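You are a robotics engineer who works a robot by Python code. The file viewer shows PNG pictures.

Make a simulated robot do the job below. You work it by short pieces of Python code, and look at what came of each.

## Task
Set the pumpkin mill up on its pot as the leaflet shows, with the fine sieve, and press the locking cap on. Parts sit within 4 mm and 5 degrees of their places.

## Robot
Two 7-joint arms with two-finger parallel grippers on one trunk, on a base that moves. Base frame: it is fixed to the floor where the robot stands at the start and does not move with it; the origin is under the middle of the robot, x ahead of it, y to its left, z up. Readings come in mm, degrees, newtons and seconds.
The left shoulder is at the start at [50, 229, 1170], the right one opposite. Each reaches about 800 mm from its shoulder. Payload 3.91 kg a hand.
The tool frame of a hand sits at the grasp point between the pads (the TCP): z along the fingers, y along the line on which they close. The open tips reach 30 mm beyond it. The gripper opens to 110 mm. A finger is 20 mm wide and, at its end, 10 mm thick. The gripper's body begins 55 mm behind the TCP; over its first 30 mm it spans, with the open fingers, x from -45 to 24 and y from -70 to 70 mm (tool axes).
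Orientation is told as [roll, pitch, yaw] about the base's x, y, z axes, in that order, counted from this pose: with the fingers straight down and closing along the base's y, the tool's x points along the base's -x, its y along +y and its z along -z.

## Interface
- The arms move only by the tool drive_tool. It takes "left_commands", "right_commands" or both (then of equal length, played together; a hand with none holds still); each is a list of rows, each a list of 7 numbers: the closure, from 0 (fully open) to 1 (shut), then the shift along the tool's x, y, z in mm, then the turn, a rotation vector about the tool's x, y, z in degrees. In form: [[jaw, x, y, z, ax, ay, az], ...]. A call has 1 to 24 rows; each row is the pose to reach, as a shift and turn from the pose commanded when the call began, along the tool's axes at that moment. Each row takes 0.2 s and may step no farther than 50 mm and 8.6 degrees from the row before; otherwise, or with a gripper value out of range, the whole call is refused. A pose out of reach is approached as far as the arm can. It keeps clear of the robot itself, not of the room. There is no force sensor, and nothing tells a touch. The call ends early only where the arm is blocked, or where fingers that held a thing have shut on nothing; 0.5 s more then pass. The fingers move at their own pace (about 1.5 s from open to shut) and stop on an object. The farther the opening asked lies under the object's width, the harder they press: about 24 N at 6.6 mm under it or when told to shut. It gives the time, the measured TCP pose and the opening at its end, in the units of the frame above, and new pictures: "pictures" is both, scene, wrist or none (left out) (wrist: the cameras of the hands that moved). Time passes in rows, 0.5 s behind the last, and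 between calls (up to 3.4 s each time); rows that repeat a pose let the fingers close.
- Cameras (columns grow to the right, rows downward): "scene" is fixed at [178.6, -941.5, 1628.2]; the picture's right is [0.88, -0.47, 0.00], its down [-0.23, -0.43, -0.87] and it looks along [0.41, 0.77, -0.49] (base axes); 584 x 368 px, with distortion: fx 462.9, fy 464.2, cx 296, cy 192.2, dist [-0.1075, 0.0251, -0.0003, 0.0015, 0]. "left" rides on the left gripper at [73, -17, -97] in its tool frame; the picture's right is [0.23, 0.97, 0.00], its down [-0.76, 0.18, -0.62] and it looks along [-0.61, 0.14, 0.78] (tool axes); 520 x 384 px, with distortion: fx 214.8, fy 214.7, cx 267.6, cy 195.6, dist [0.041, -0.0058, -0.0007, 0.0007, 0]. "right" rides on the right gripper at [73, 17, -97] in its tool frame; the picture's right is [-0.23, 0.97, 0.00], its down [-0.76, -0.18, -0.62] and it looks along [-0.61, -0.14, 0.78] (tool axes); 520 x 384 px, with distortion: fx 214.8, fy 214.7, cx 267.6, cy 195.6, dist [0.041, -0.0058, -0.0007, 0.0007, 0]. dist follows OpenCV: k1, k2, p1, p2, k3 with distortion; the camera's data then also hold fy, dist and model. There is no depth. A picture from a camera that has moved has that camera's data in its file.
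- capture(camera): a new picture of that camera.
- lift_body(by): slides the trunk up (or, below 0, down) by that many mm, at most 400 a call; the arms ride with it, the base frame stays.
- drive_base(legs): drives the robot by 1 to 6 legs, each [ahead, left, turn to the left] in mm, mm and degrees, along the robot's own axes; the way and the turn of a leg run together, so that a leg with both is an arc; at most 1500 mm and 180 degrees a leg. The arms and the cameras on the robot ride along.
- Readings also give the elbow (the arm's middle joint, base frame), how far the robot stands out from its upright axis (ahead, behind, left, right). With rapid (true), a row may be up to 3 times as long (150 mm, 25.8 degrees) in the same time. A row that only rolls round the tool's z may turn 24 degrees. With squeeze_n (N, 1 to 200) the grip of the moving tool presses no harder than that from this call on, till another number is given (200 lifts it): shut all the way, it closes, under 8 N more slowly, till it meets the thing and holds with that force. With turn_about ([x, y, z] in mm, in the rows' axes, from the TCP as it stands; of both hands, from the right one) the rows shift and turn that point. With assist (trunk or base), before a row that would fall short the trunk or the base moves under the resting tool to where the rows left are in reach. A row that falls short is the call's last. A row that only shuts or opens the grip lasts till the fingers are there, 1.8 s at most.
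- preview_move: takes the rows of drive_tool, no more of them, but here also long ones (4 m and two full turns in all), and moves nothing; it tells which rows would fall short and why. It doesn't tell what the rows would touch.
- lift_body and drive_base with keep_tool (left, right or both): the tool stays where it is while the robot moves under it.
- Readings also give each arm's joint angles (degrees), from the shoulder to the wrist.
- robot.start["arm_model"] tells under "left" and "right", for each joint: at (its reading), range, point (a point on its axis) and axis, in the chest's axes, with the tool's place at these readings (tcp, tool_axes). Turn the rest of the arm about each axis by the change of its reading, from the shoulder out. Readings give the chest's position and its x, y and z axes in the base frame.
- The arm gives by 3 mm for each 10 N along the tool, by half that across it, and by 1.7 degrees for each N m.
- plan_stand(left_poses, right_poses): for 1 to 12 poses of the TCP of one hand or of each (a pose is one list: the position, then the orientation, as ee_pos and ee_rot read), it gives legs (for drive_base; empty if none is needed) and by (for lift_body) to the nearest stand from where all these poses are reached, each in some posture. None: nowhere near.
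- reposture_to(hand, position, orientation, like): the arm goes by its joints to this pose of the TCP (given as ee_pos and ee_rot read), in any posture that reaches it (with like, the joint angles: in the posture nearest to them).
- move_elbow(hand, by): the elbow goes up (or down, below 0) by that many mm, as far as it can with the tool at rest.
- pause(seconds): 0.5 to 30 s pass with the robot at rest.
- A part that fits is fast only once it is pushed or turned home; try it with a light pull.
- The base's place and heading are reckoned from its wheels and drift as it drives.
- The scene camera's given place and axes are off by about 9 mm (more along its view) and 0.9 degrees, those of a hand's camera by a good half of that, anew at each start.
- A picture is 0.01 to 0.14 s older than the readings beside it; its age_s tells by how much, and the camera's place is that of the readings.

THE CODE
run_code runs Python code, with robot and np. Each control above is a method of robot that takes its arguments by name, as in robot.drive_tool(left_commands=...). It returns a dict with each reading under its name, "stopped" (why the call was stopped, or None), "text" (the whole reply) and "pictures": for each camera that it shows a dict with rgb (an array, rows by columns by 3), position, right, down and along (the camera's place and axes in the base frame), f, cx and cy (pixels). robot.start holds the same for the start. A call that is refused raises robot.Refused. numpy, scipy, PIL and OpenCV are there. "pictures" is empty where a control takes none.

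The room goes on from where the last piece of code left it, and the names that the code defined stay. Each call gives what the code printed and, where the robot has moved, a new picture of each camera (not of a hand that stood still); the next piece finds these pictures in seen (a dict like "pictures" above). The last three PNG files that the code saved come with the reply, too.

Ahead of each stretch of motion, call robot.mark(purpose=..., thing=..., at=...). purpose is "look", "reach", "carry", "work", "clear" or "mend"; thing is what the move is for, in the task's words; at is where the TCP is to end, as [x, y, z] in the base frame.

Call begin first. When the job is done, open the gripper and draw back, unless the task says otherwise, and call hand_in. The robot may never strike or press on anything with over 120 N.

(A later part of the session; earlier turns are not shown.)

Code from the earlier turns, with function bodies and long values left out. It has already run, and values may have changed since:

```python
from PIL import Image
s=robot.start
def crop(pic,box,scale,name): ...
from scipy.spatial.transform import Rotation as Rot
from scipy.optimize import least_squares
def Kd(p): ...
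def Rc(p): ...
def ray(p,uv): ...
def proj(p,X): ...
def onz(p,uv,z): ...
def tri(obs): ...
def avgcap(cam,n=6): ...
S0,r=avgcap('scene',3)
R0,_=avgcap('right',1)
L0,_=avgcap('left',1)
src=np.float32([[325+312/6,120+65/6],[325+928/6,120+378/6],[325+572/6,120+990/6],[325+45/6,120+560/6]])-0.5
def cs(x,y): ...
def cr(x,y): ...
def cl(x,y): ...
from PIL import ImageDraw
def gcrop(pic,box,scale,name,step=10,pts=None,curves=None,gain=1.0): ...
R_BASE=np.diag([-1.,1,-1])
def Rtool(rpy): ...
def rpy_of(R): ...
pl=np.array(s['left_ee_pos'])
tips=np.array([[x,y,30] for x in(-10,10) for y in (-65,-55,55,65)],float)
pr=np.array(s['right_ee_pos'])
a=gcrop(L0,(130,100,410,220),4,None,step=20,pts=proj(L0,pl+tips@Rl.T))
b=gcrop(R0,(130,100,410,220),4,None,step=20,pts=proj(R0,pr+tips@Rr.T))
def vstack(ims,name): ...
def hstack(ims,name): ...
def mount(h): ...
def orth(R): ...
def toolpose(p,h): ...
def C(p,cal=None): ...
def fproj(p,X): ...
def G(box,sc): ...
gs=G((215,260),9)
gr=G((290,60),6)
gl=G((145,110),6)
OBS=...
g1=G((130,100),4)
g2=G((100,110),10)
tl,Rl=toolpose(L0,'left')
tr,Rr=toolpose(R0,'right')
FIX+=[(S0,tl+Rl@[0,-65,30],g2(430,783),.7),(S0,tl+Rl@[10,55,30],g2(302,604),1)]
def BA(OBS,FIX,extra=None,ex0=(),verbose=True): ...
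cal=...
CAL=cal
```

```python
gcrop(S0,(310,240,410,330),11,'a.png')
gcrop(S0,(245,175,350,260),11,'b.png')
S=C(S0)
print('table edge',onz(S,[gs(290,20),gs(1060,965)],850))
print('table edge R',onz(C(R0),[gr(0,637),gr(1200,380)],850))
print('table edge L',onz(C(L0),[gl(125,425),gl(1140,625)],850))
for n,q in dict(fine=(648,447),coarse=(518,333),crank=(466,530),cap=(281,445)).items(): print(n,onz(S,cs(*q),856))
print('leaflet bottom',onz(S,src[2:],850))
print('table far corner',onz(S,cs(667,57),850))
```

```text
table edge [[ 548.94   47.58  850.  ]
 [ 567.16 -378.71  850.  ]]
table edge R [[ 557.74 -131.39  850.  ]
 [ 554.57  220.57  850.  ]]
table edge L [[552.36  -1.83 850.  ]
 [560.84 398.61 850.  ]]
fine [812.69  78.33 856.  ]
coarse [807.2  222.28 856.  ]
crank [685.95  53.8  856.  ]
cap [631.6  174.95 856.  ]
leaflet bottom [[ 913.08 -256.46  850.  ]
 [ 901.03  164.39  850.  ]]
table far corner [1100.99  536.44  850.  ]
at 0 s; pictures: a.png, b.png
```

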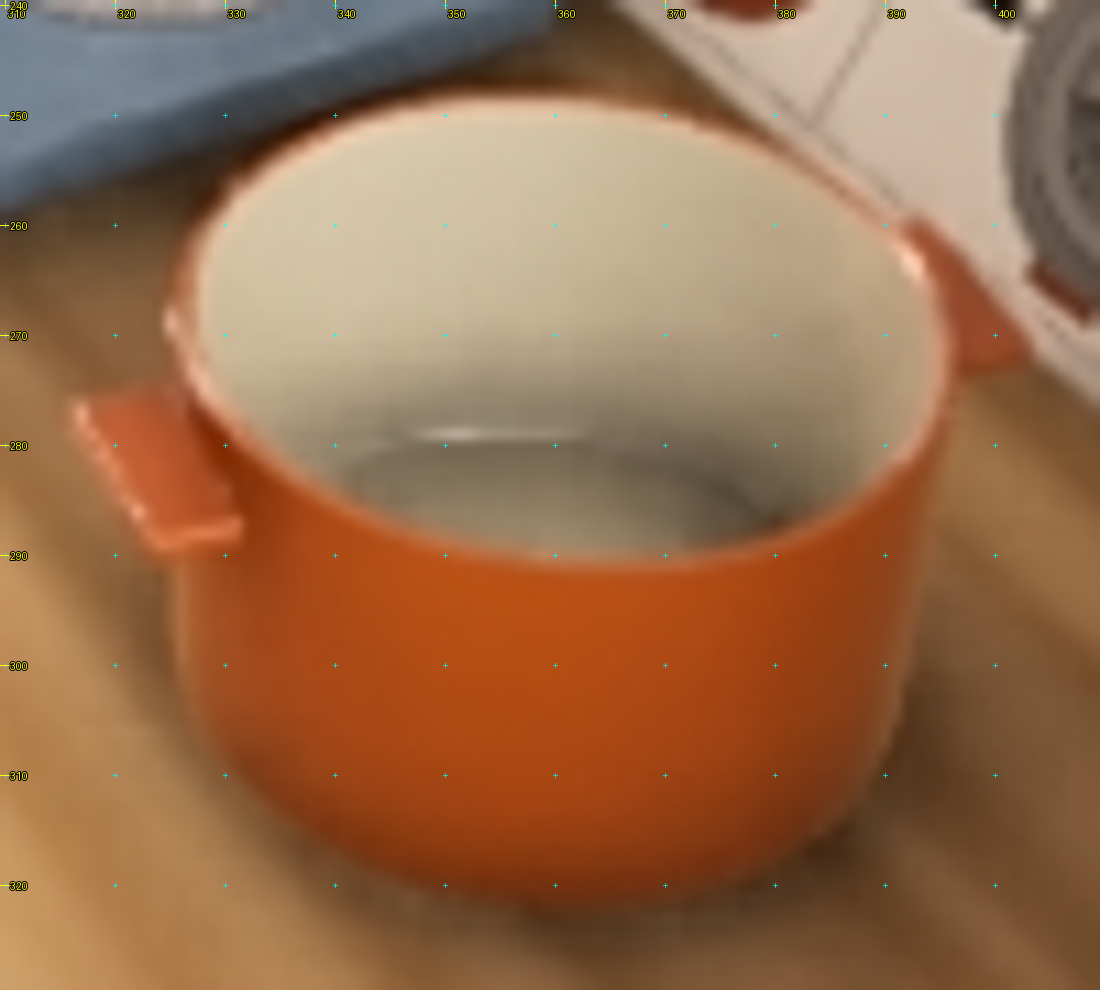

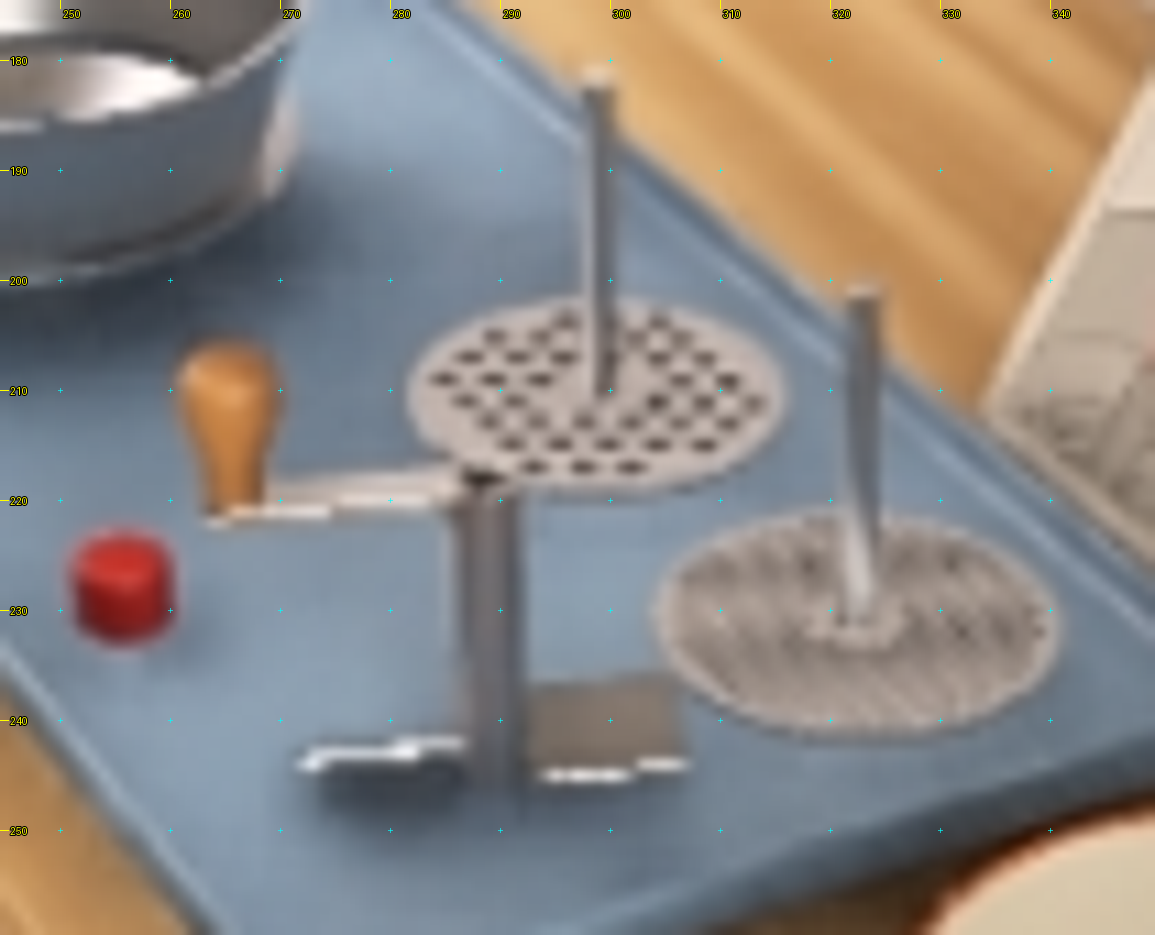

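```python
def circfit(P2):
    P2=np.array(P2)[:,:2];A=np.c_[2*P2,np.ones(len(P2))];x=np.linalg.lstsq(A,(P2**2).sum(1),rcond=None)[0];r=np.sqrt(x[2]+x[:2]@x[:2]);return np.r_[x[:2],r,np.std(np.linalg.norm(P2-x[:2],axis=1))]
def circ(c,r,n=72):
    a=np.linspace(0,2*np.pi,n+1);return np.array(c,float)+np.c_[r*np.cos(a),r*np.sin(a),0*a]
def zat(p,uv,xy):
    r=ray(p,uv);o=p['position'];t=(np.array(xy)[:2]-o[:2])@r[:2]/(r[:2]@r[:2]);return o+t*r
ga=G((310,240),11);gb=G((245,175),11);gw=G((212,152),13)
potrim=[ga(*q) for q in [(186,300),(240,190),(380,117),(530,97),(700,120),(850,200),(925,285),(945,360),(900,462),(780,543),(640,563),(480,548),(330,495),(215,400)]]
for z in(945,950,955,960):print('pot rim',z,circfit(onz(S,potrim,z)))
hh=onz(S,[ga(77,405),ga(160,540),ga(915,215),ga(1032,345)],935.7);print(hh,hh.mean(0),np.degrees(np.arctan2(*(hh[2:].mean(0)-hh[:2].mean(0))[[1,0]])))
bowlrim=[gw(*q) for q in[(125,232),(200,180),(290,148),(520,133),(640,153),(740,203),(785,265),(765,335),(680,398),(560,433),(400,447),(260,437),(190,422)]]
for z in(920,930,940,950):print('bowl rim',z,circfit(onz(S,bowlrim,z)))
fl=[gw(*q) for q in[(135,545),(180,592),(280,622),(420,633),(560,618),(680,575),(760,515),(785,455)]]
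for z in(860,870,880,890):print('flange',z,circfit(onz(S,fl,z)))
print('handle',onz(S,[gw(815,232),gw(1005,175)],925))
fine=[gb(*q) for q in[(655,610),(700,543),(800,510),(940,520),(1030,565),(1063,625),(1010,705),(880,735),(760,715),(680,665)]]
f=circfit(onz(S,fine,858));print('fine',f,zat(S,gb(863,292),f))
print('crank top',zat(S,gb(484,478),[686,54]),onz(S,gb(495,795),856),'knob',onz(S,gb(235,507),950))
print('L flange',[ (z,onz(C(L0),[cl(690,318),cl(770,298),cl(840,313),cl(880,348)],z)) for z in (880,)])
```

```text
pot rim 945 [ 738.53 -223.9    82.92    0.67]
pot rim 950 [ 734.49 -229.1    82.31    0.67]
pot rim 955 [ 730.45 -234.3    81.71    0.66]
pot rim 960 [ 726.41 -239.49   81.11    0.66]
[[ 634.51 -190.6   935.7 ]
 [ 627.49 -237.53  935.7 ]
 [ 838.93 -221.18  935.7 ]
 [ 831.89 -271.93  935.7 ]] [ 733.21 -230.31  935.7 ] -9.031521332250607
bowl rim 920 [706.9  438.85  97.26   1.58]
bowl rim 930 [699.54 419.54  95.9    1.56]
bowl rim 940 [692.19 400.23  94.54   1.54]
bowl rim 950 [684.84 380.91  93.18   1.51]
flange 860 [709.64 444.92  93.48   1.22]
flange 870 [702.83 427.02  92.28   1.2 ]
flange 880 [696.01 409.13  91.07   1.19]
flange 890 [689.19 391.23  89.86   1.17]
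handle [[808.22 409.89 925.  ]
 [871.   418.64 925.  ]]
fine [812.52  76.21  57.26   0.75] [810.63  77.38 961.61]
crank top [684.62  54.7  951.18] [684.56  49.34 856.  ] knob [622.86  73.13 950.  ]
L flange [(880, array([[636.94, 336.23, 880.  ],
       [607.59, 378.31, 880.  ],
       [610.57, 426.24, 880.  ],
       [636.44, 466.12, 880.  ]]))]
at 0 s; pictures: none, as the robot has not moved
```

```python
cv=[]
for z in (0,):
    for x in (200,300,400,500): cv.append(fproj(S,[[x,y,z] for y in np.linspace(0,1200,10)]))
gcrop(S0,(0,250,260,368),5,'a.png',step=20,curves=cv,gain=1.6)
for z in(100,200,250,300,350): print(z,onz(S,[(133,365),(112,361),(100,355),(80,338)],z).round(0).tolist())
print('shelf front',onz(C(R0),[gr(0,290),gr(1000,25)],450))
poses_l=[[720,497,925,0,0,0],[655,-186,1050,0,0,61]]
poses_r=[[812,77,960,0,0,0],[733,-230,1140,0,0,0],[685,52,940,0,0,-100],[632,172,890,0,0,0]]
print(robot.plan_stand(left_poses=poses_l,right_poses=poses_r))
```

```text
100 [[194.0, 543.0, 100.0], [116.0, 604.0, 100.0], [74.0, 661.0, 100.0], [5.0, 804.0, 100.0]]
200 [[193.0, 447.0, 200.0], [121.0, 504.0, 200.0], [81.0, 557.0, 200.0], [16.0, 691.0, 200.0]]
250 [[193.0, 398.0, 250.0], [123.0, 453.0, 250.0], [85.0, 505.0, 250.0], [22.0, 634.0, 250.0]]
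300 [[192.0, 350.0, 300.0], [125.0, 403.0, 300.0], [88.0, 452.0, 300.0], [28.0, 577.0, 300.0]]
350 [[192.0, 301.0, 350.0], [127.0, 353.0, 350.0], [92.0, 400.0, 350.0], [34.0, 520.0, 350.0]]
shelf front [[ 573.18 -103.71  450.  ]
 [ 569.14  409.    450.  ]]
{'stopped': None, 'text': 'legs: None\nby: None', 'legs': None, 'by': None, 'pictures': {}}
at 0 s; pictures: scene, a.png
```

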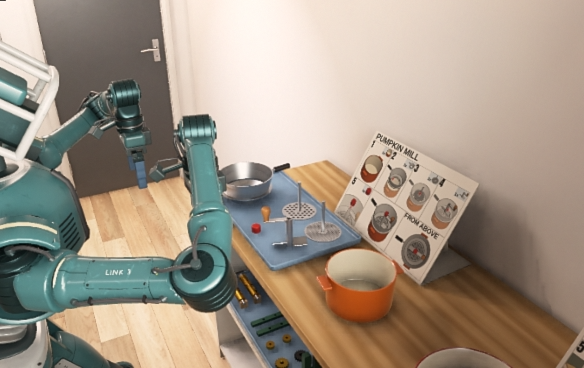

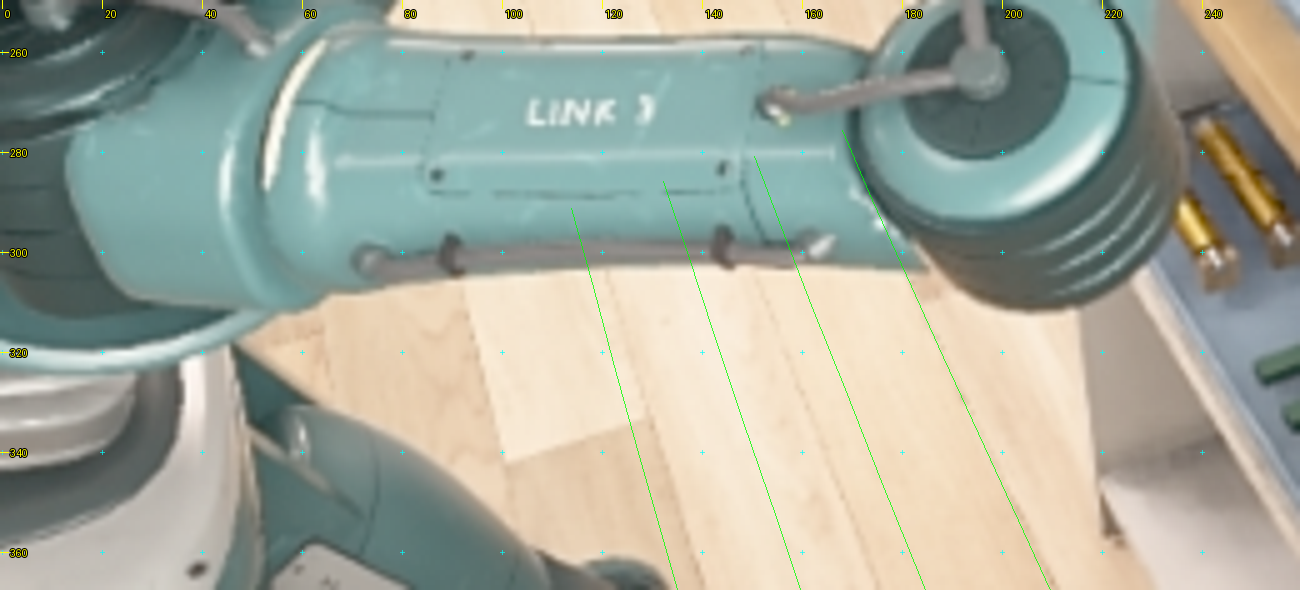

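```python
AM=s['arm_model']
def fk(h,q):
    m=AM[h];R=np.eye(3);t=np.zeros(3);pts=[]
    for i in range(7):
        p=np.array(m['point'][i]);pts.append(R@p+t)
        a=np.array(m['axis'][i]);Ri=Rot.from_rotvec(a/np.linalg.norm(a)*np.radians(q[i]-m['at'][i])).as_matrix()
        t=t+R@(p-Ri@p);R=R@Ri
    return R@m['tcp']+t,R@np.array(m['tool_axes']).T,np.array(pts)
def ik(h,pos,R,chest,q0=None,hd=0,w=0.02):
    m=AM[h];rg=np.array(m['range']);q0=np.clip(m['at'] if q0 is None else q0,rg[:,0]+.5,rg[:,1]-.5)
    Rh=Rot.from_euler('z',hd,degrees=True).as_matrix()
    pos=Rh.T@(np.array(pos,float)-chest);R=Rh.T@R
    def f(q):
        t,Rq,pts=fk(h,q);return np.r_[t-pos,np.degrees(Rot.from_matrix(Rq@R.T).as_rotvec())*3,(q-q0)*w]
    o=least_squares(f,q0,bounds=(rg[:,0],rg[:,1]),max_nfev=60)
    return o.x,np.linalg.norm(o.fun[:6]),Rh@fk(h,o.x)[2][3]+chest
q=np.array(AM['left']['at']);
for e_ in(2,10,20,30,40):
    q[3]=e_;pts=fk('left',q)[2];print(e_,np.linalg.norm(pts[5]-pts[1]))
def Rz(a): return Rot.from_euler('z',a,degrees=True).as_matrix()
def rimpose(c,phi,z,r=91,tilt=13,flip=False):
    er=np.array([np.cos(np.radians(phi)),np.sin(np.radians(phi)),0]);et=np.cross([0,0,1],er)
    R=Rot.from_rotvec(et*np.radians(tilt)).as_matrix()@Rtool([0,0,phi-90+(180 if flip else 0)])
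    return np.r_[c[0],c[1],z]+r*er,R
for ch in([230,70,1170],[230,90,1170]):
  ch=np.array(ch,float);print(ch)
  for phi in(50,70,90):
   for flip in (False,True):
    q=None
    for c,ph,z in(((697,410),phi,930),((733,-230),phi+76,1060),((733,-230),phi+76,1000)):
        p_,R_=rimpose(c,ph,z,flip=flip);q,er,el=ik('left',p_,R_,ch,q);print('L',flip,ph,z,q.round(0),round(er,1),el.round(0))
  for p_,yw in(((812,77,950),-30),((812,77,1130),-30),((733,-230,1130),-30),((733,-230,1020),-30),((685,52,930),-107),((733,-230,1120),-9),((632,172,890),-30)):
    q,er,el=ik('right',p_,Rtool([0,0,yw]),ch);print('R',p_,yw,q.round(0),round(er,1),el.round(0))
```

```text
2 610.5637815719434
10 611.1250975420779
20 607.6420355321003
30 599.5357126454478
40 586.8678750534482
[ 230.   70. 1170.]
L False 50 930 [  98.   59. -112.   88.  -90.   74. -172.] 86.8 [ 455.  555. 1188.]
L False 126 1060 [105. -23. -96.  51. -76.  77. -71.] 0.0 [ 548.  160. 1241.]
L False 126 1000 [  99.  -23. -101.   53.  -79.   72.  -69.] 0.0 [ 555.  161. 1212.]
L True 50 930 [ 81.  52. -85.  60. -83.  93. -33.] 0.0 [ 484.  531. 1139.]
L True 126 1060 [ 98. -23. -84.  51. -91.  85. 110.] 0.0 [ 555.  160. 1209.]
L True 126 1000 [ 91. -22. -89.  53. -94.  79. 112.] 0.0 [ 559.  163. 1177.]
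L False 70 930 [  76.   64.  -80.   82.  -90.   86. -172.] 43.3 [ 429.  570. 1137.]
L False 146 1060 [102. -23. -90.  58. -88.  79. -43.] 15.1 [ 551.  160. 1228.]
L False 146 1000 [ 92. -23. -90.  59. -98.  78. -41.] 14.0 [ 557.  160. 1181.]
L True 70 930 [ 80.  61. -84.  70. -81.  88. -12.] 0.0 [ 444.  561. 1142.]
L True 146 1060 [102. -23. -90.  58. -88.  79. 137.] 15.1 [ 551.  160. 1228.]
L True 146 1000 [ 92. -23. -90.  59. -98.  78. 139.] 14.0 [ 557.  160. 1181.]
L False 90 930 [  75.   70.  -80.   82.  -82.   83. -170.] 0.0 [ 400.  584. 1142.]
L False 166 1060 [102. -23. -90.  62. -91.  77. -18.] 40.9 [ 551.  160. 1229.]
L False 166 1000 [  92.  -23.  -90.   63. -101.   76.  -17.] 40.2 [ 557.  160. 1179.]
L True 90 930 [ 79.  70. -85.  82. -80.  82.  10.] 0.0 [ 401.  584. 1148.]
L True 166 1060 [102. -23. -90.  62. -91.  77. 162.] 40.9 [ 551.  160. 1229.]
L True 166 1000 [  92.  -23.  -90.   63. -101.   76.  163.] 40.2 [ 557.  160. 1179.]
R (812, 77, 950) -30 [  84.   -3.  -83.   43. -100.   91. -105.] 0.0 [ 587. -123. 1140.]
R (812, 77, 1130) -30 [ 103.   -9.  -78.   29.  -93.  106. -111.] 0.1 [ 575.  -90. 1240.]
R (733, -230, 1130) -30 [  94.   48.  -68.   83.  -90.  115. -114.] 0.0 [ 502. -375. 1193.]
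R (733, -230, 1020) -30 [  82.   52.  -72.   90.  -95.  102. -113.] 0.0 [ 486. -390. 1149.]
R (685, 52, 930) -107 [  71.   15.  -74.   90. -109.  100.   -2.] 0.0 [ 569. -222. 1074.]
R (733, -230, 1120) -9 [  93.   48.  -68.   84.  -90.  114. -135.] 0.0 [ 500. -377. 1189.]
R (632, 172, 890) -30 [  72.   -3.  -86.   81. -108.   92.  -67.] 0.0 [ 575. -123. 1078.]
[ 230.   90. 1170.]
L False 50 930 [  95.   58. -106.   88.  -90.   77. -172.] 80.2 [ 461.  572. 1179.]
L False 126 1060 [101. -23. -90.  52. -84.  78. -69.] 12.3 [ 552.  180. 1223.]
L False 126 1000 [ 92. -23. -90.  53. -93.  76. -68.] 10.8 [ 557.  180. 1180.]
L True 50 930 [ 81.  52. -85.  63. -83.  92. -29.] 0.0 [ 486.  550. 1139.]
L True 126 1060 [101. -23. -90.  52. -84.  78. 111.] 12.3 [ 552.  180. 1223.]
L True 126 1000 [ 92. -23. -90.  53. -93.  76. 112.] 10.8 [ 557.  180. 1180.]
L False 70 930 [  74.   63.  -77.   83.  -90.   87. -172.] 35.8 [ 434.  586. 1131.]
L False 146 1060 [102. -23. -90.  59. -89.  76. -42.] 28.3 [ 552.  180. 1226.]
L False 146 1000 [ 92. -23. -90.  60. -99.  75. -40.] 27.3 [ 557.  180. 1179.]
L True 70 930 [ 80.  61. -84.  73. -81.  87.  -9.] 0.0 [ 446.  580. 1141.]
L True 146 1060 [102. -23. -90.  59. -89.  76. 138.] 28.3 [ 552.  180. 1226.]
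L True 146 1000 [ 92. -23. -90.  60. -99.  75. 140.] 27.4 [ 557.  180. 1179.]
L False 90 930 [  75.   70.  -80.   85.  -82.   82. -166.] 0.0 [ 403.  603. 1141.]
L False 166 1060 [102. -23. -90.  63. -91.  74. -18.] 54.4 [ 552.  180. 1227.]
L False 166 1000 [  91.  -23.  -90.   64. -102.   73.  -17.] 53.8 [ 557.  180. 1176.]
L True 90 930 [ 79.  70. -85.  85. -81.  81.  14.] 0.0 [ 404.  603. 1147.]
L True 166 1060 [102. -23. -90.  63. -91.  74. 162.] 54.4 [ 552.  180. 1227.]
L True 166 1000 [  91.  -23.  -90.   64. -102.   73.  163.] 53.8 [ 557.  180. 1176.]
R (812, 77, 950) -30 [  83.    1.  -82.   47. -100.   91. -104.] 0.0 [ 589. -124. 1137.]
R (812, 77, 1130) -30 [ 102.   -4.  -77.   35.  -93.  106. -109.] 0.0 [ 580.  -96. 1237.]
R (733, -230, 1130) -30 [  94.   49.  -68.   82.  -91.  115. -117.] 0.0 [ 495. -363. 1193.]
R (733, -230, 1020) -30 [  82.   54.  -72.   89.  -95.  102. -116.] 0.0 [ 478. -378. 1150.]
R (685, 52, 930) -107 [  70.   19.  -74.   93. -109.  100.   -3.] 0.0 [ 564. -219. 1073.]
R (733, -230, 1120) -9 [  93.   50.  -69.   83.  -91.  114. -138.] 0.0 [ 493. -365. 1189.]
R (632, 172, 890) -30 [  72.    1.  -86.   85. -108.   92.  -67.] 0.0 [ 575. -123. 1075.]
at 0 s; pictures: none, as the robot has not moved
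```

```python
Lc=C(L0)
for z in(0,200,400,800):print(z,onz(Lc,[(u,0) for u in range(0,520,60)],z)[:,:2].round(0).tolist())
print(onz(Lc,gl(1030,35),0), onz(Lc,(0,42),0),onz(C(R0),(418,43),0))
gcrop(L0,(0,0,520,130),2.5,'a.png',step=40)
for ch in([260,50,1170],):
  ch=np.array(ch,float);print(ch)
  for phi in(50,60):
    q=None
    for c,ph,z in(((697,410),phi,930),((697,410),phi,1070),((733,-230),phi+76,1070),((733,-230),phi+76,1000)):
        p_,R_=rimpose(c,ph,z,flip=True);q,er,el=ik('left',p_,R_,ch,q);print('L',ph,z,q.round(0),round(er,1),el.round(0))
  for p_,yw in(((812,77,950),-99),((812,77,1130),-99),((733,-230,1130),-99),((733,-230,1020),-99),((685,52,940),-197),((632,172,890),-99)):
    q,er,el=ik('right',p_,Rtool([0,0,yw]),ch,[80,20,-70,80,-90,100,0]);print('R',p_,yw,q.round(0),round(er,1),el.round(0))
```

```text
0 [[448.0, -931.0], [387.0, -696.0], [325.0, -458.0], [263.0, -217.0], [203.0, 27.0], [145.0, 273.0], [90.0, 518.0], [38.0, 762.0], [-13.0, 1003.0]]
200 [[415.0, -756.0], [364.0, -559.0], [312.0, -360.0], [260.0, -158.0], [209.0, 47.0], [161.0, 253.0], [115.0, 459.0], [71.0, 663.0], [29.0, 865.0]]
400 [[382.0, -582.0], [340.0, -422.0], [298.0, -261.0], [256.0, -98.0], [216.0, 67.0], [177.0, 234.0], [139.0, 400.0], [104.0, 565.0], [70.0, 728.0]]
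800 [[316.0, -232.0], [294.0, -149.0], [272.0, -65.0], [250.0, 21.0], [228.0, 108.0], [208.0, 195.0], [188.0, 282.0], [170.0, 368.0], [152.0, 454.0]]
[572.02 515.67   0.  ] [  610.87 -1003.91     0.  ] [579.31 522.56   0.  ]
[ 260.   50. 1170.]
L 50 930 [ 80.  59. -85.  67. -82.  92. -32.] 0.0 [ 484.  535. 1141.]
L 50 1070 [ 95.  58. -81.  66. -81. 110. -29.] 0.0 [ 490.  531. 1189.]
L 126 1070 [ 96. -17. -80.  65. -94.  88. 119.] 0.0 [ 599.  169. 1204.]
L 126 1000 [ 89. -16. -86.  68. -99.  82. 120.] 0.0 [ 602.  174. 1167.]
L 60 930 [ 80.  63. -84.  71. -81.  90. -23.] 0.0 [ 465.  547. 1143.]
L 60 1070 [ 95.  62. -80.  70. -80. 108. -19.] 0.0 [ 472.  544. 1186.]
L 136 1070 [ 97. -20. -81.  65. -96.  89. 131.] 0.0 [ 593.  157. 1207.]
L 136 1000 [  90.  -19.  -87.   68. -100.   83.  133.] 0.0 [ 597.  161. 1171.]
R (812, 77, 950) -99 [  82.   -1.  -81.   53. -102.   92.  -28.] 0.0 [ 617. -152. 1131.]
R (812, 77, 1130) -99 [100.  -6. -74.  43. -94. 108. -32.] 0.0 [ 610. -127. 1230.]
R (733, -230, 1130) -99 [ 94.  50. -68.  92. -86. 115. -37.] 0.0 [ 523. -404. 1192.]
R (733, -230, 1020) -99 [ 80.  53. -69.  99. -94. 103. -37.] 0.0 [ 508. -417. 1142.]
R (685, 52, 940) -197 [  69.   13.  -72.   95. -110.  104.   94.] 0.0 [ 598. -229. 1066.]
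R (632, 172, 890) -99 [  72.   -6.  -88.   83. -108.   92.    7.] 0.0 [ 602. -127. 1078.]
at 0 s; pictures: a.png
```

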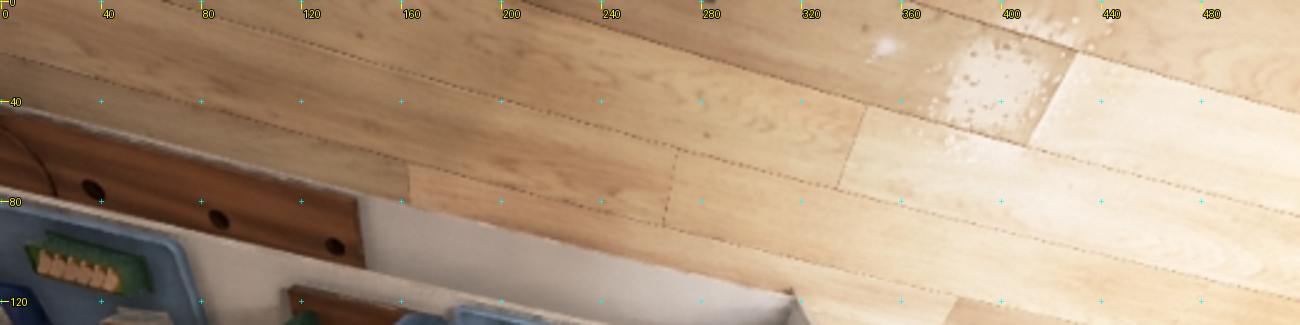

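```python
robot.mark(purpose='reach',thing='mill bowl on the tray',at=[591,228,1145])
r=robot.drive_base(legs=[[280,60,0]])
print(r['text'])
def cap(cam,n=2):
    p,_=avgcap(cam,n);p['cam']=cam;return p
S1,L1,R1=cap('scene'),cap('left'),cap('right')
for p,h in((L1,'left'),(R1,'right')):
    t,R=toolpose(p,h);print(t,rpy_of(R))
gcrop(L1,(0,0,520,300),2.8,'a.png',step=20);gcrop(R1,(0,0,520,300),2.8,'b.png',step=20)
```

```text
time_s: 6.5
left_ee_pos: [576.0, 224.2, 1144.7]
left_ee_rot: [-0.1, 0.0, 0.2]
left_width: 110.1
left_joint angles: [101.3, 46.9, -66.4, 125.7, -63.8, 110.2, -94.8]
left_elbow: [535.3, 500.3, 1222.9]
right_ee_pos: [658.9, -80.6, 1135.2]
right_ee_rot: [0.0, 0.1, 0.1]
right_width: 109.8
right_joint angles: [93.3, 35.4, -64.2, 108.7, -77.7, 115.2, -103.4]
right_elbow: [577.9, -337.9, 1191.1]
trunk travel left (down, up): [-390.0, 113.0]
robot x, y, heading: [266.2, 58.5, 0.3]
stands out: [438.0, 295.0, 511.0, 462.0]
chest position: [265.2, 55.9, 1170.5]
chest axes: [[1.0, 0.0016, 0.0], [-0.0016, 1.0, 0.0], [0.0, 0.0, 1.0]]
stopped in leg 1: the robot was blocked (the scanner: something stands in the base's way); the commanded pose is now the measured one
[ 576.16  223.01 1145.13] [-0.09 -0.04  0.31]
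[ 659.3   -78.59 1135.96] [-0.01  0.03 -0.08]
at 6 s; pictures: scene, right, left, a.png, b.png
```

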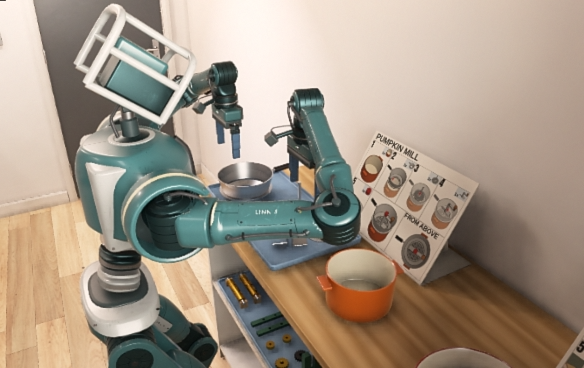

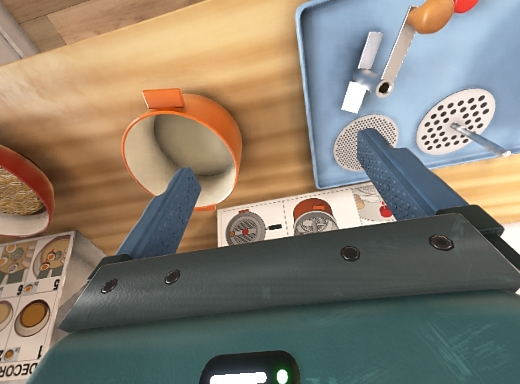

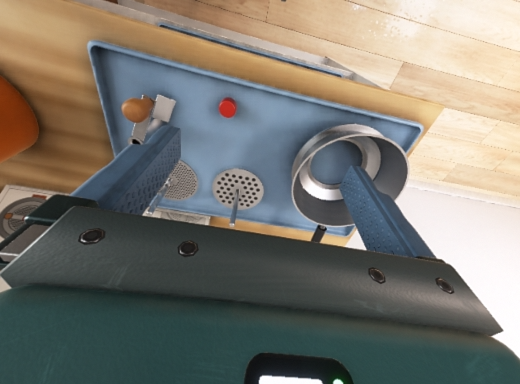

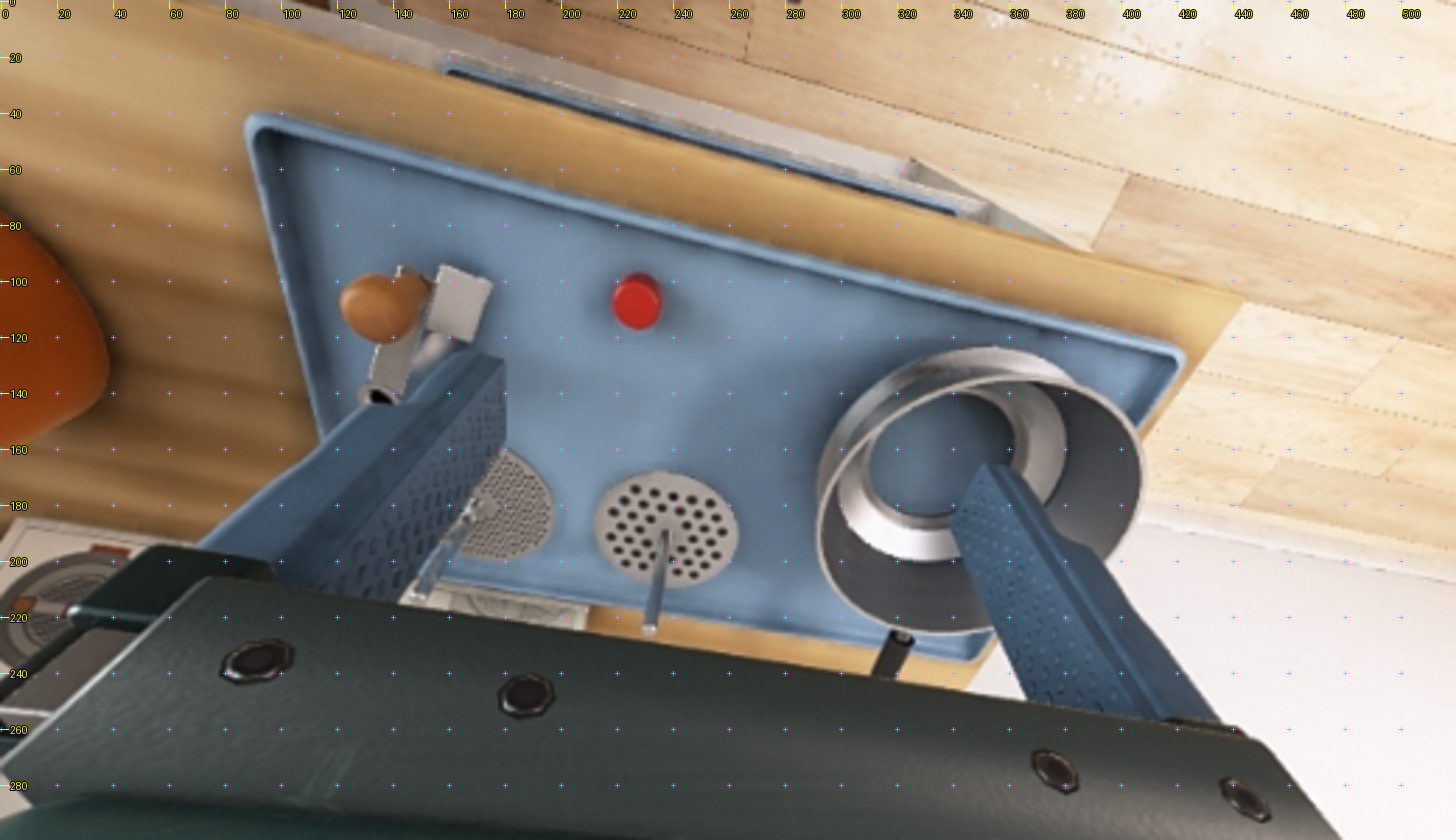

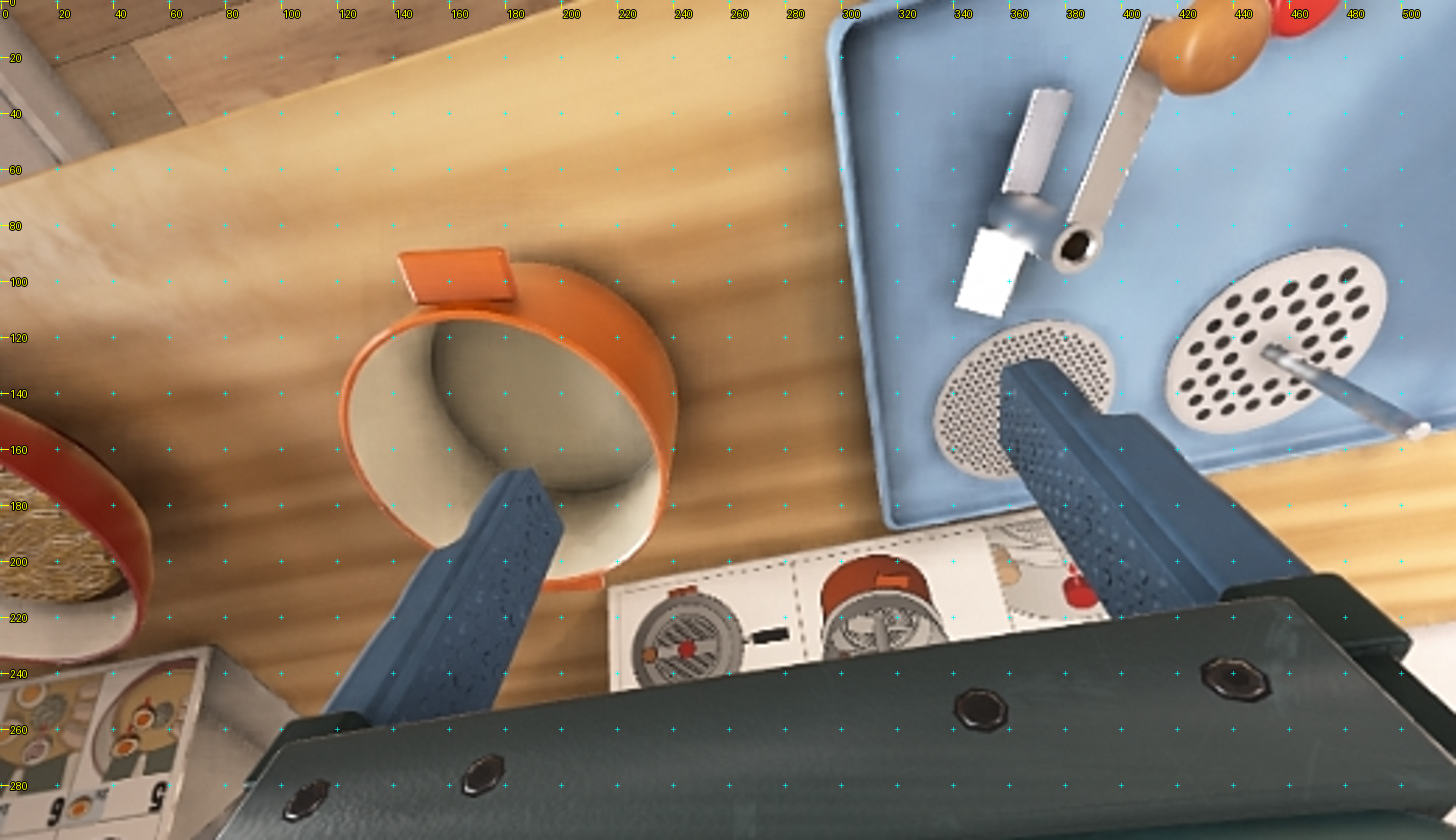

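```python
r1=r
gcrop(L1,(285,115,415,245),8,'a.png')
gcrop(R1,(115,80,295,250),7,'b.png')
gcrop(R1,(325,0,520,180),6.4,'c.png')
```

```text
at 6 s; pictures: a.png, b.png, c.png
```

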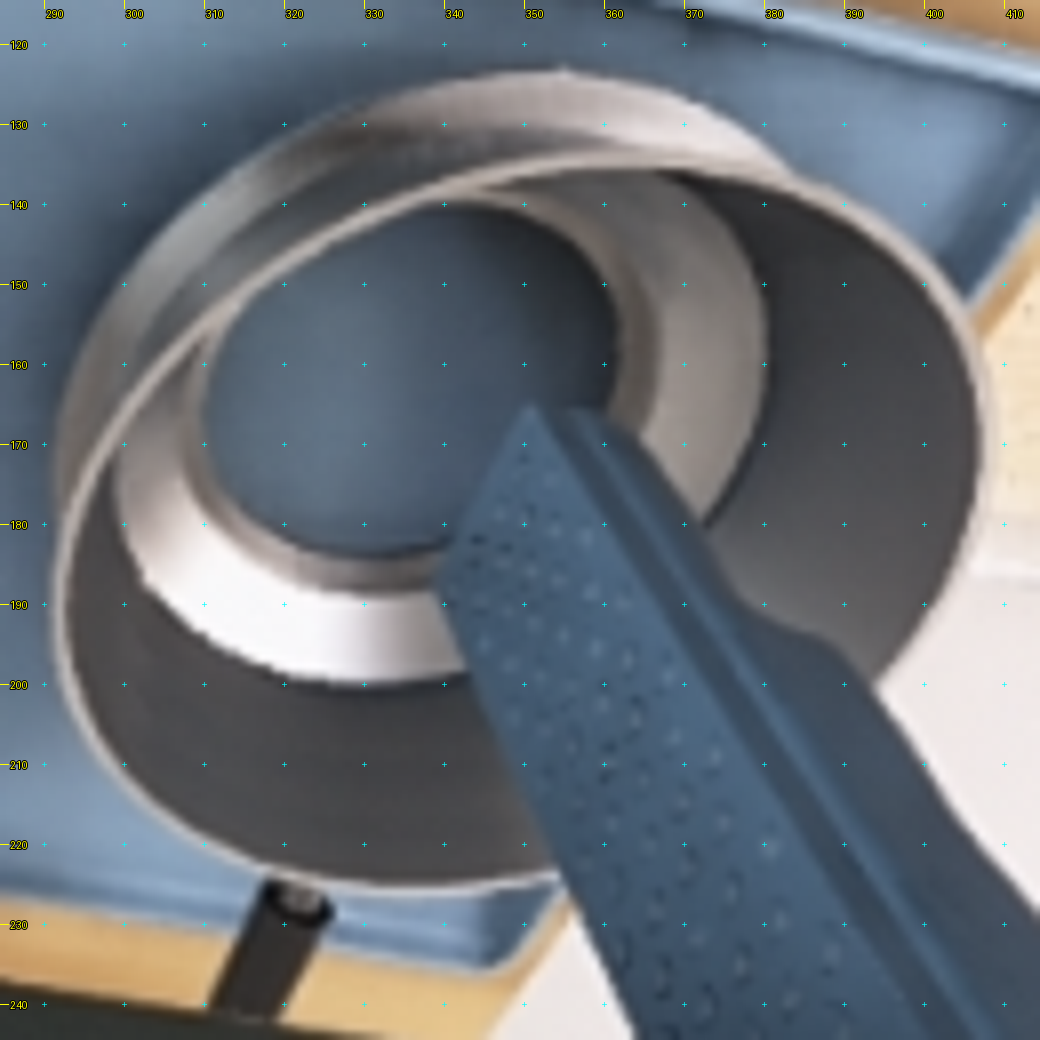

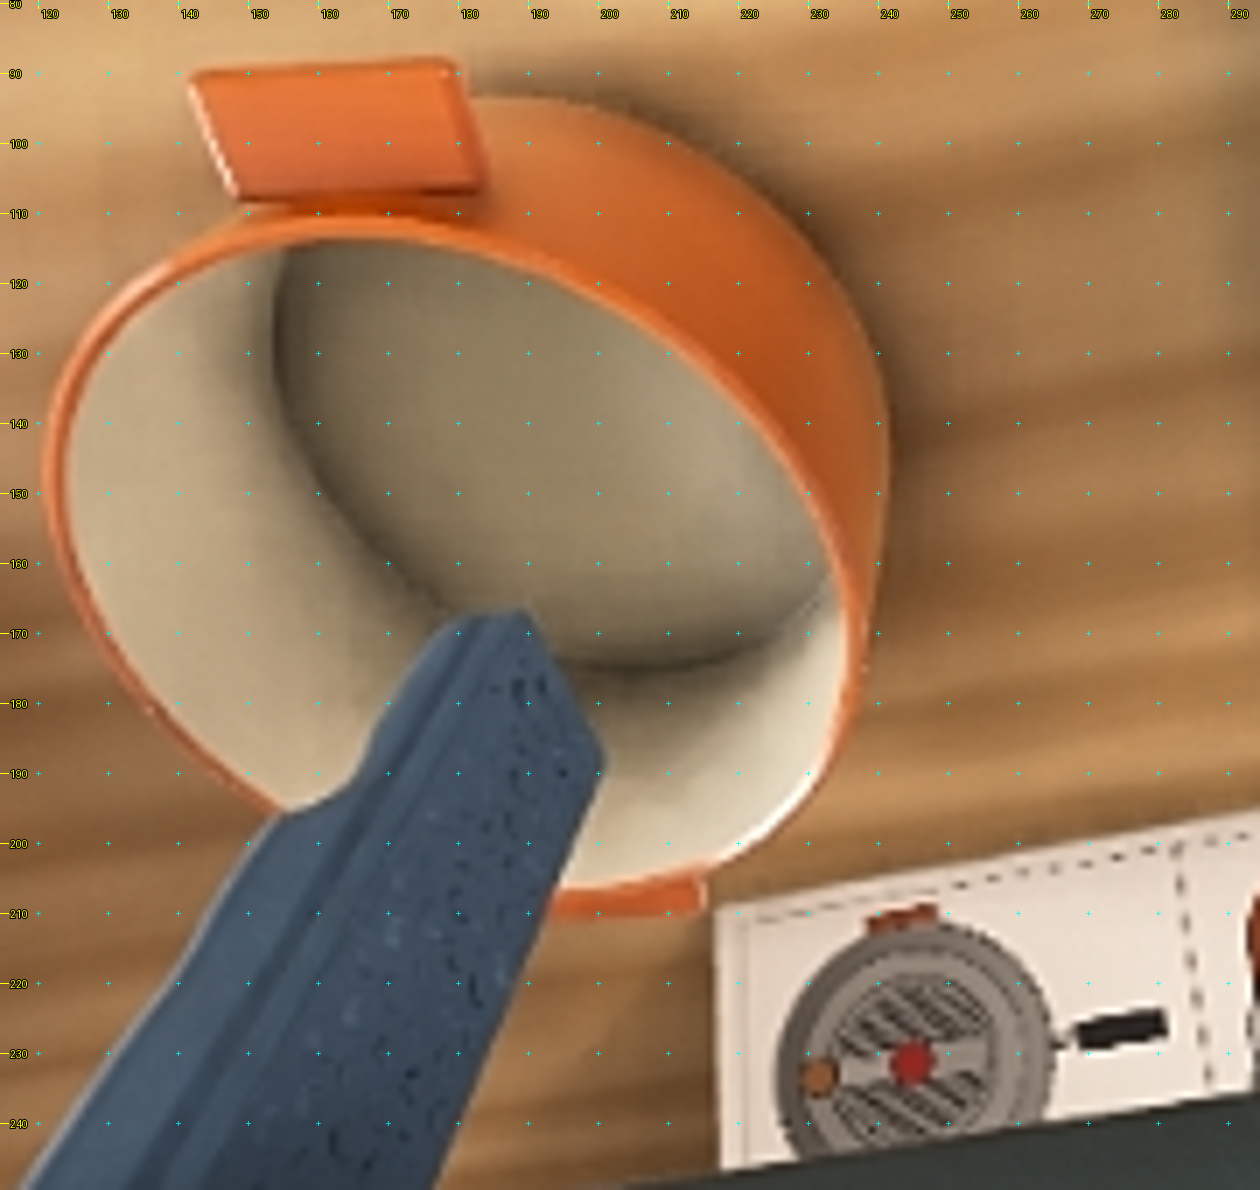

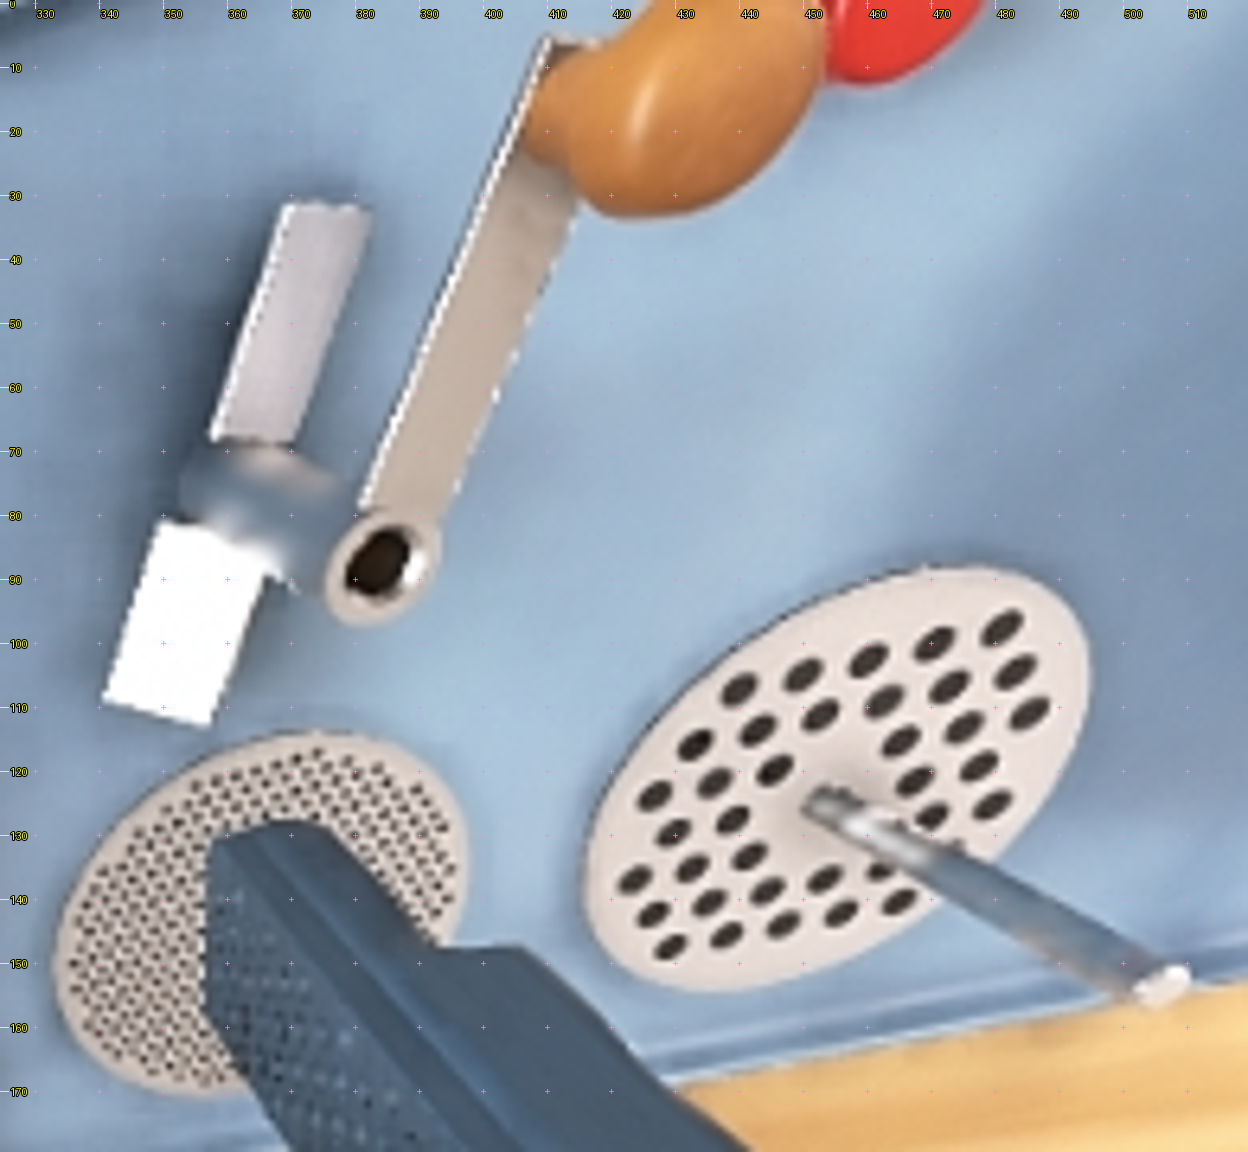

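```python
gcrop(L1,(110,85,275,235),7,'a.png')
gcrop(S1,(205,110,315,190),10,'b.png')
gcrop(S1,(365,200,445,290),11,'c.png')
```

```text
at 6 s; pictures: a.png, b.png, c.png
```

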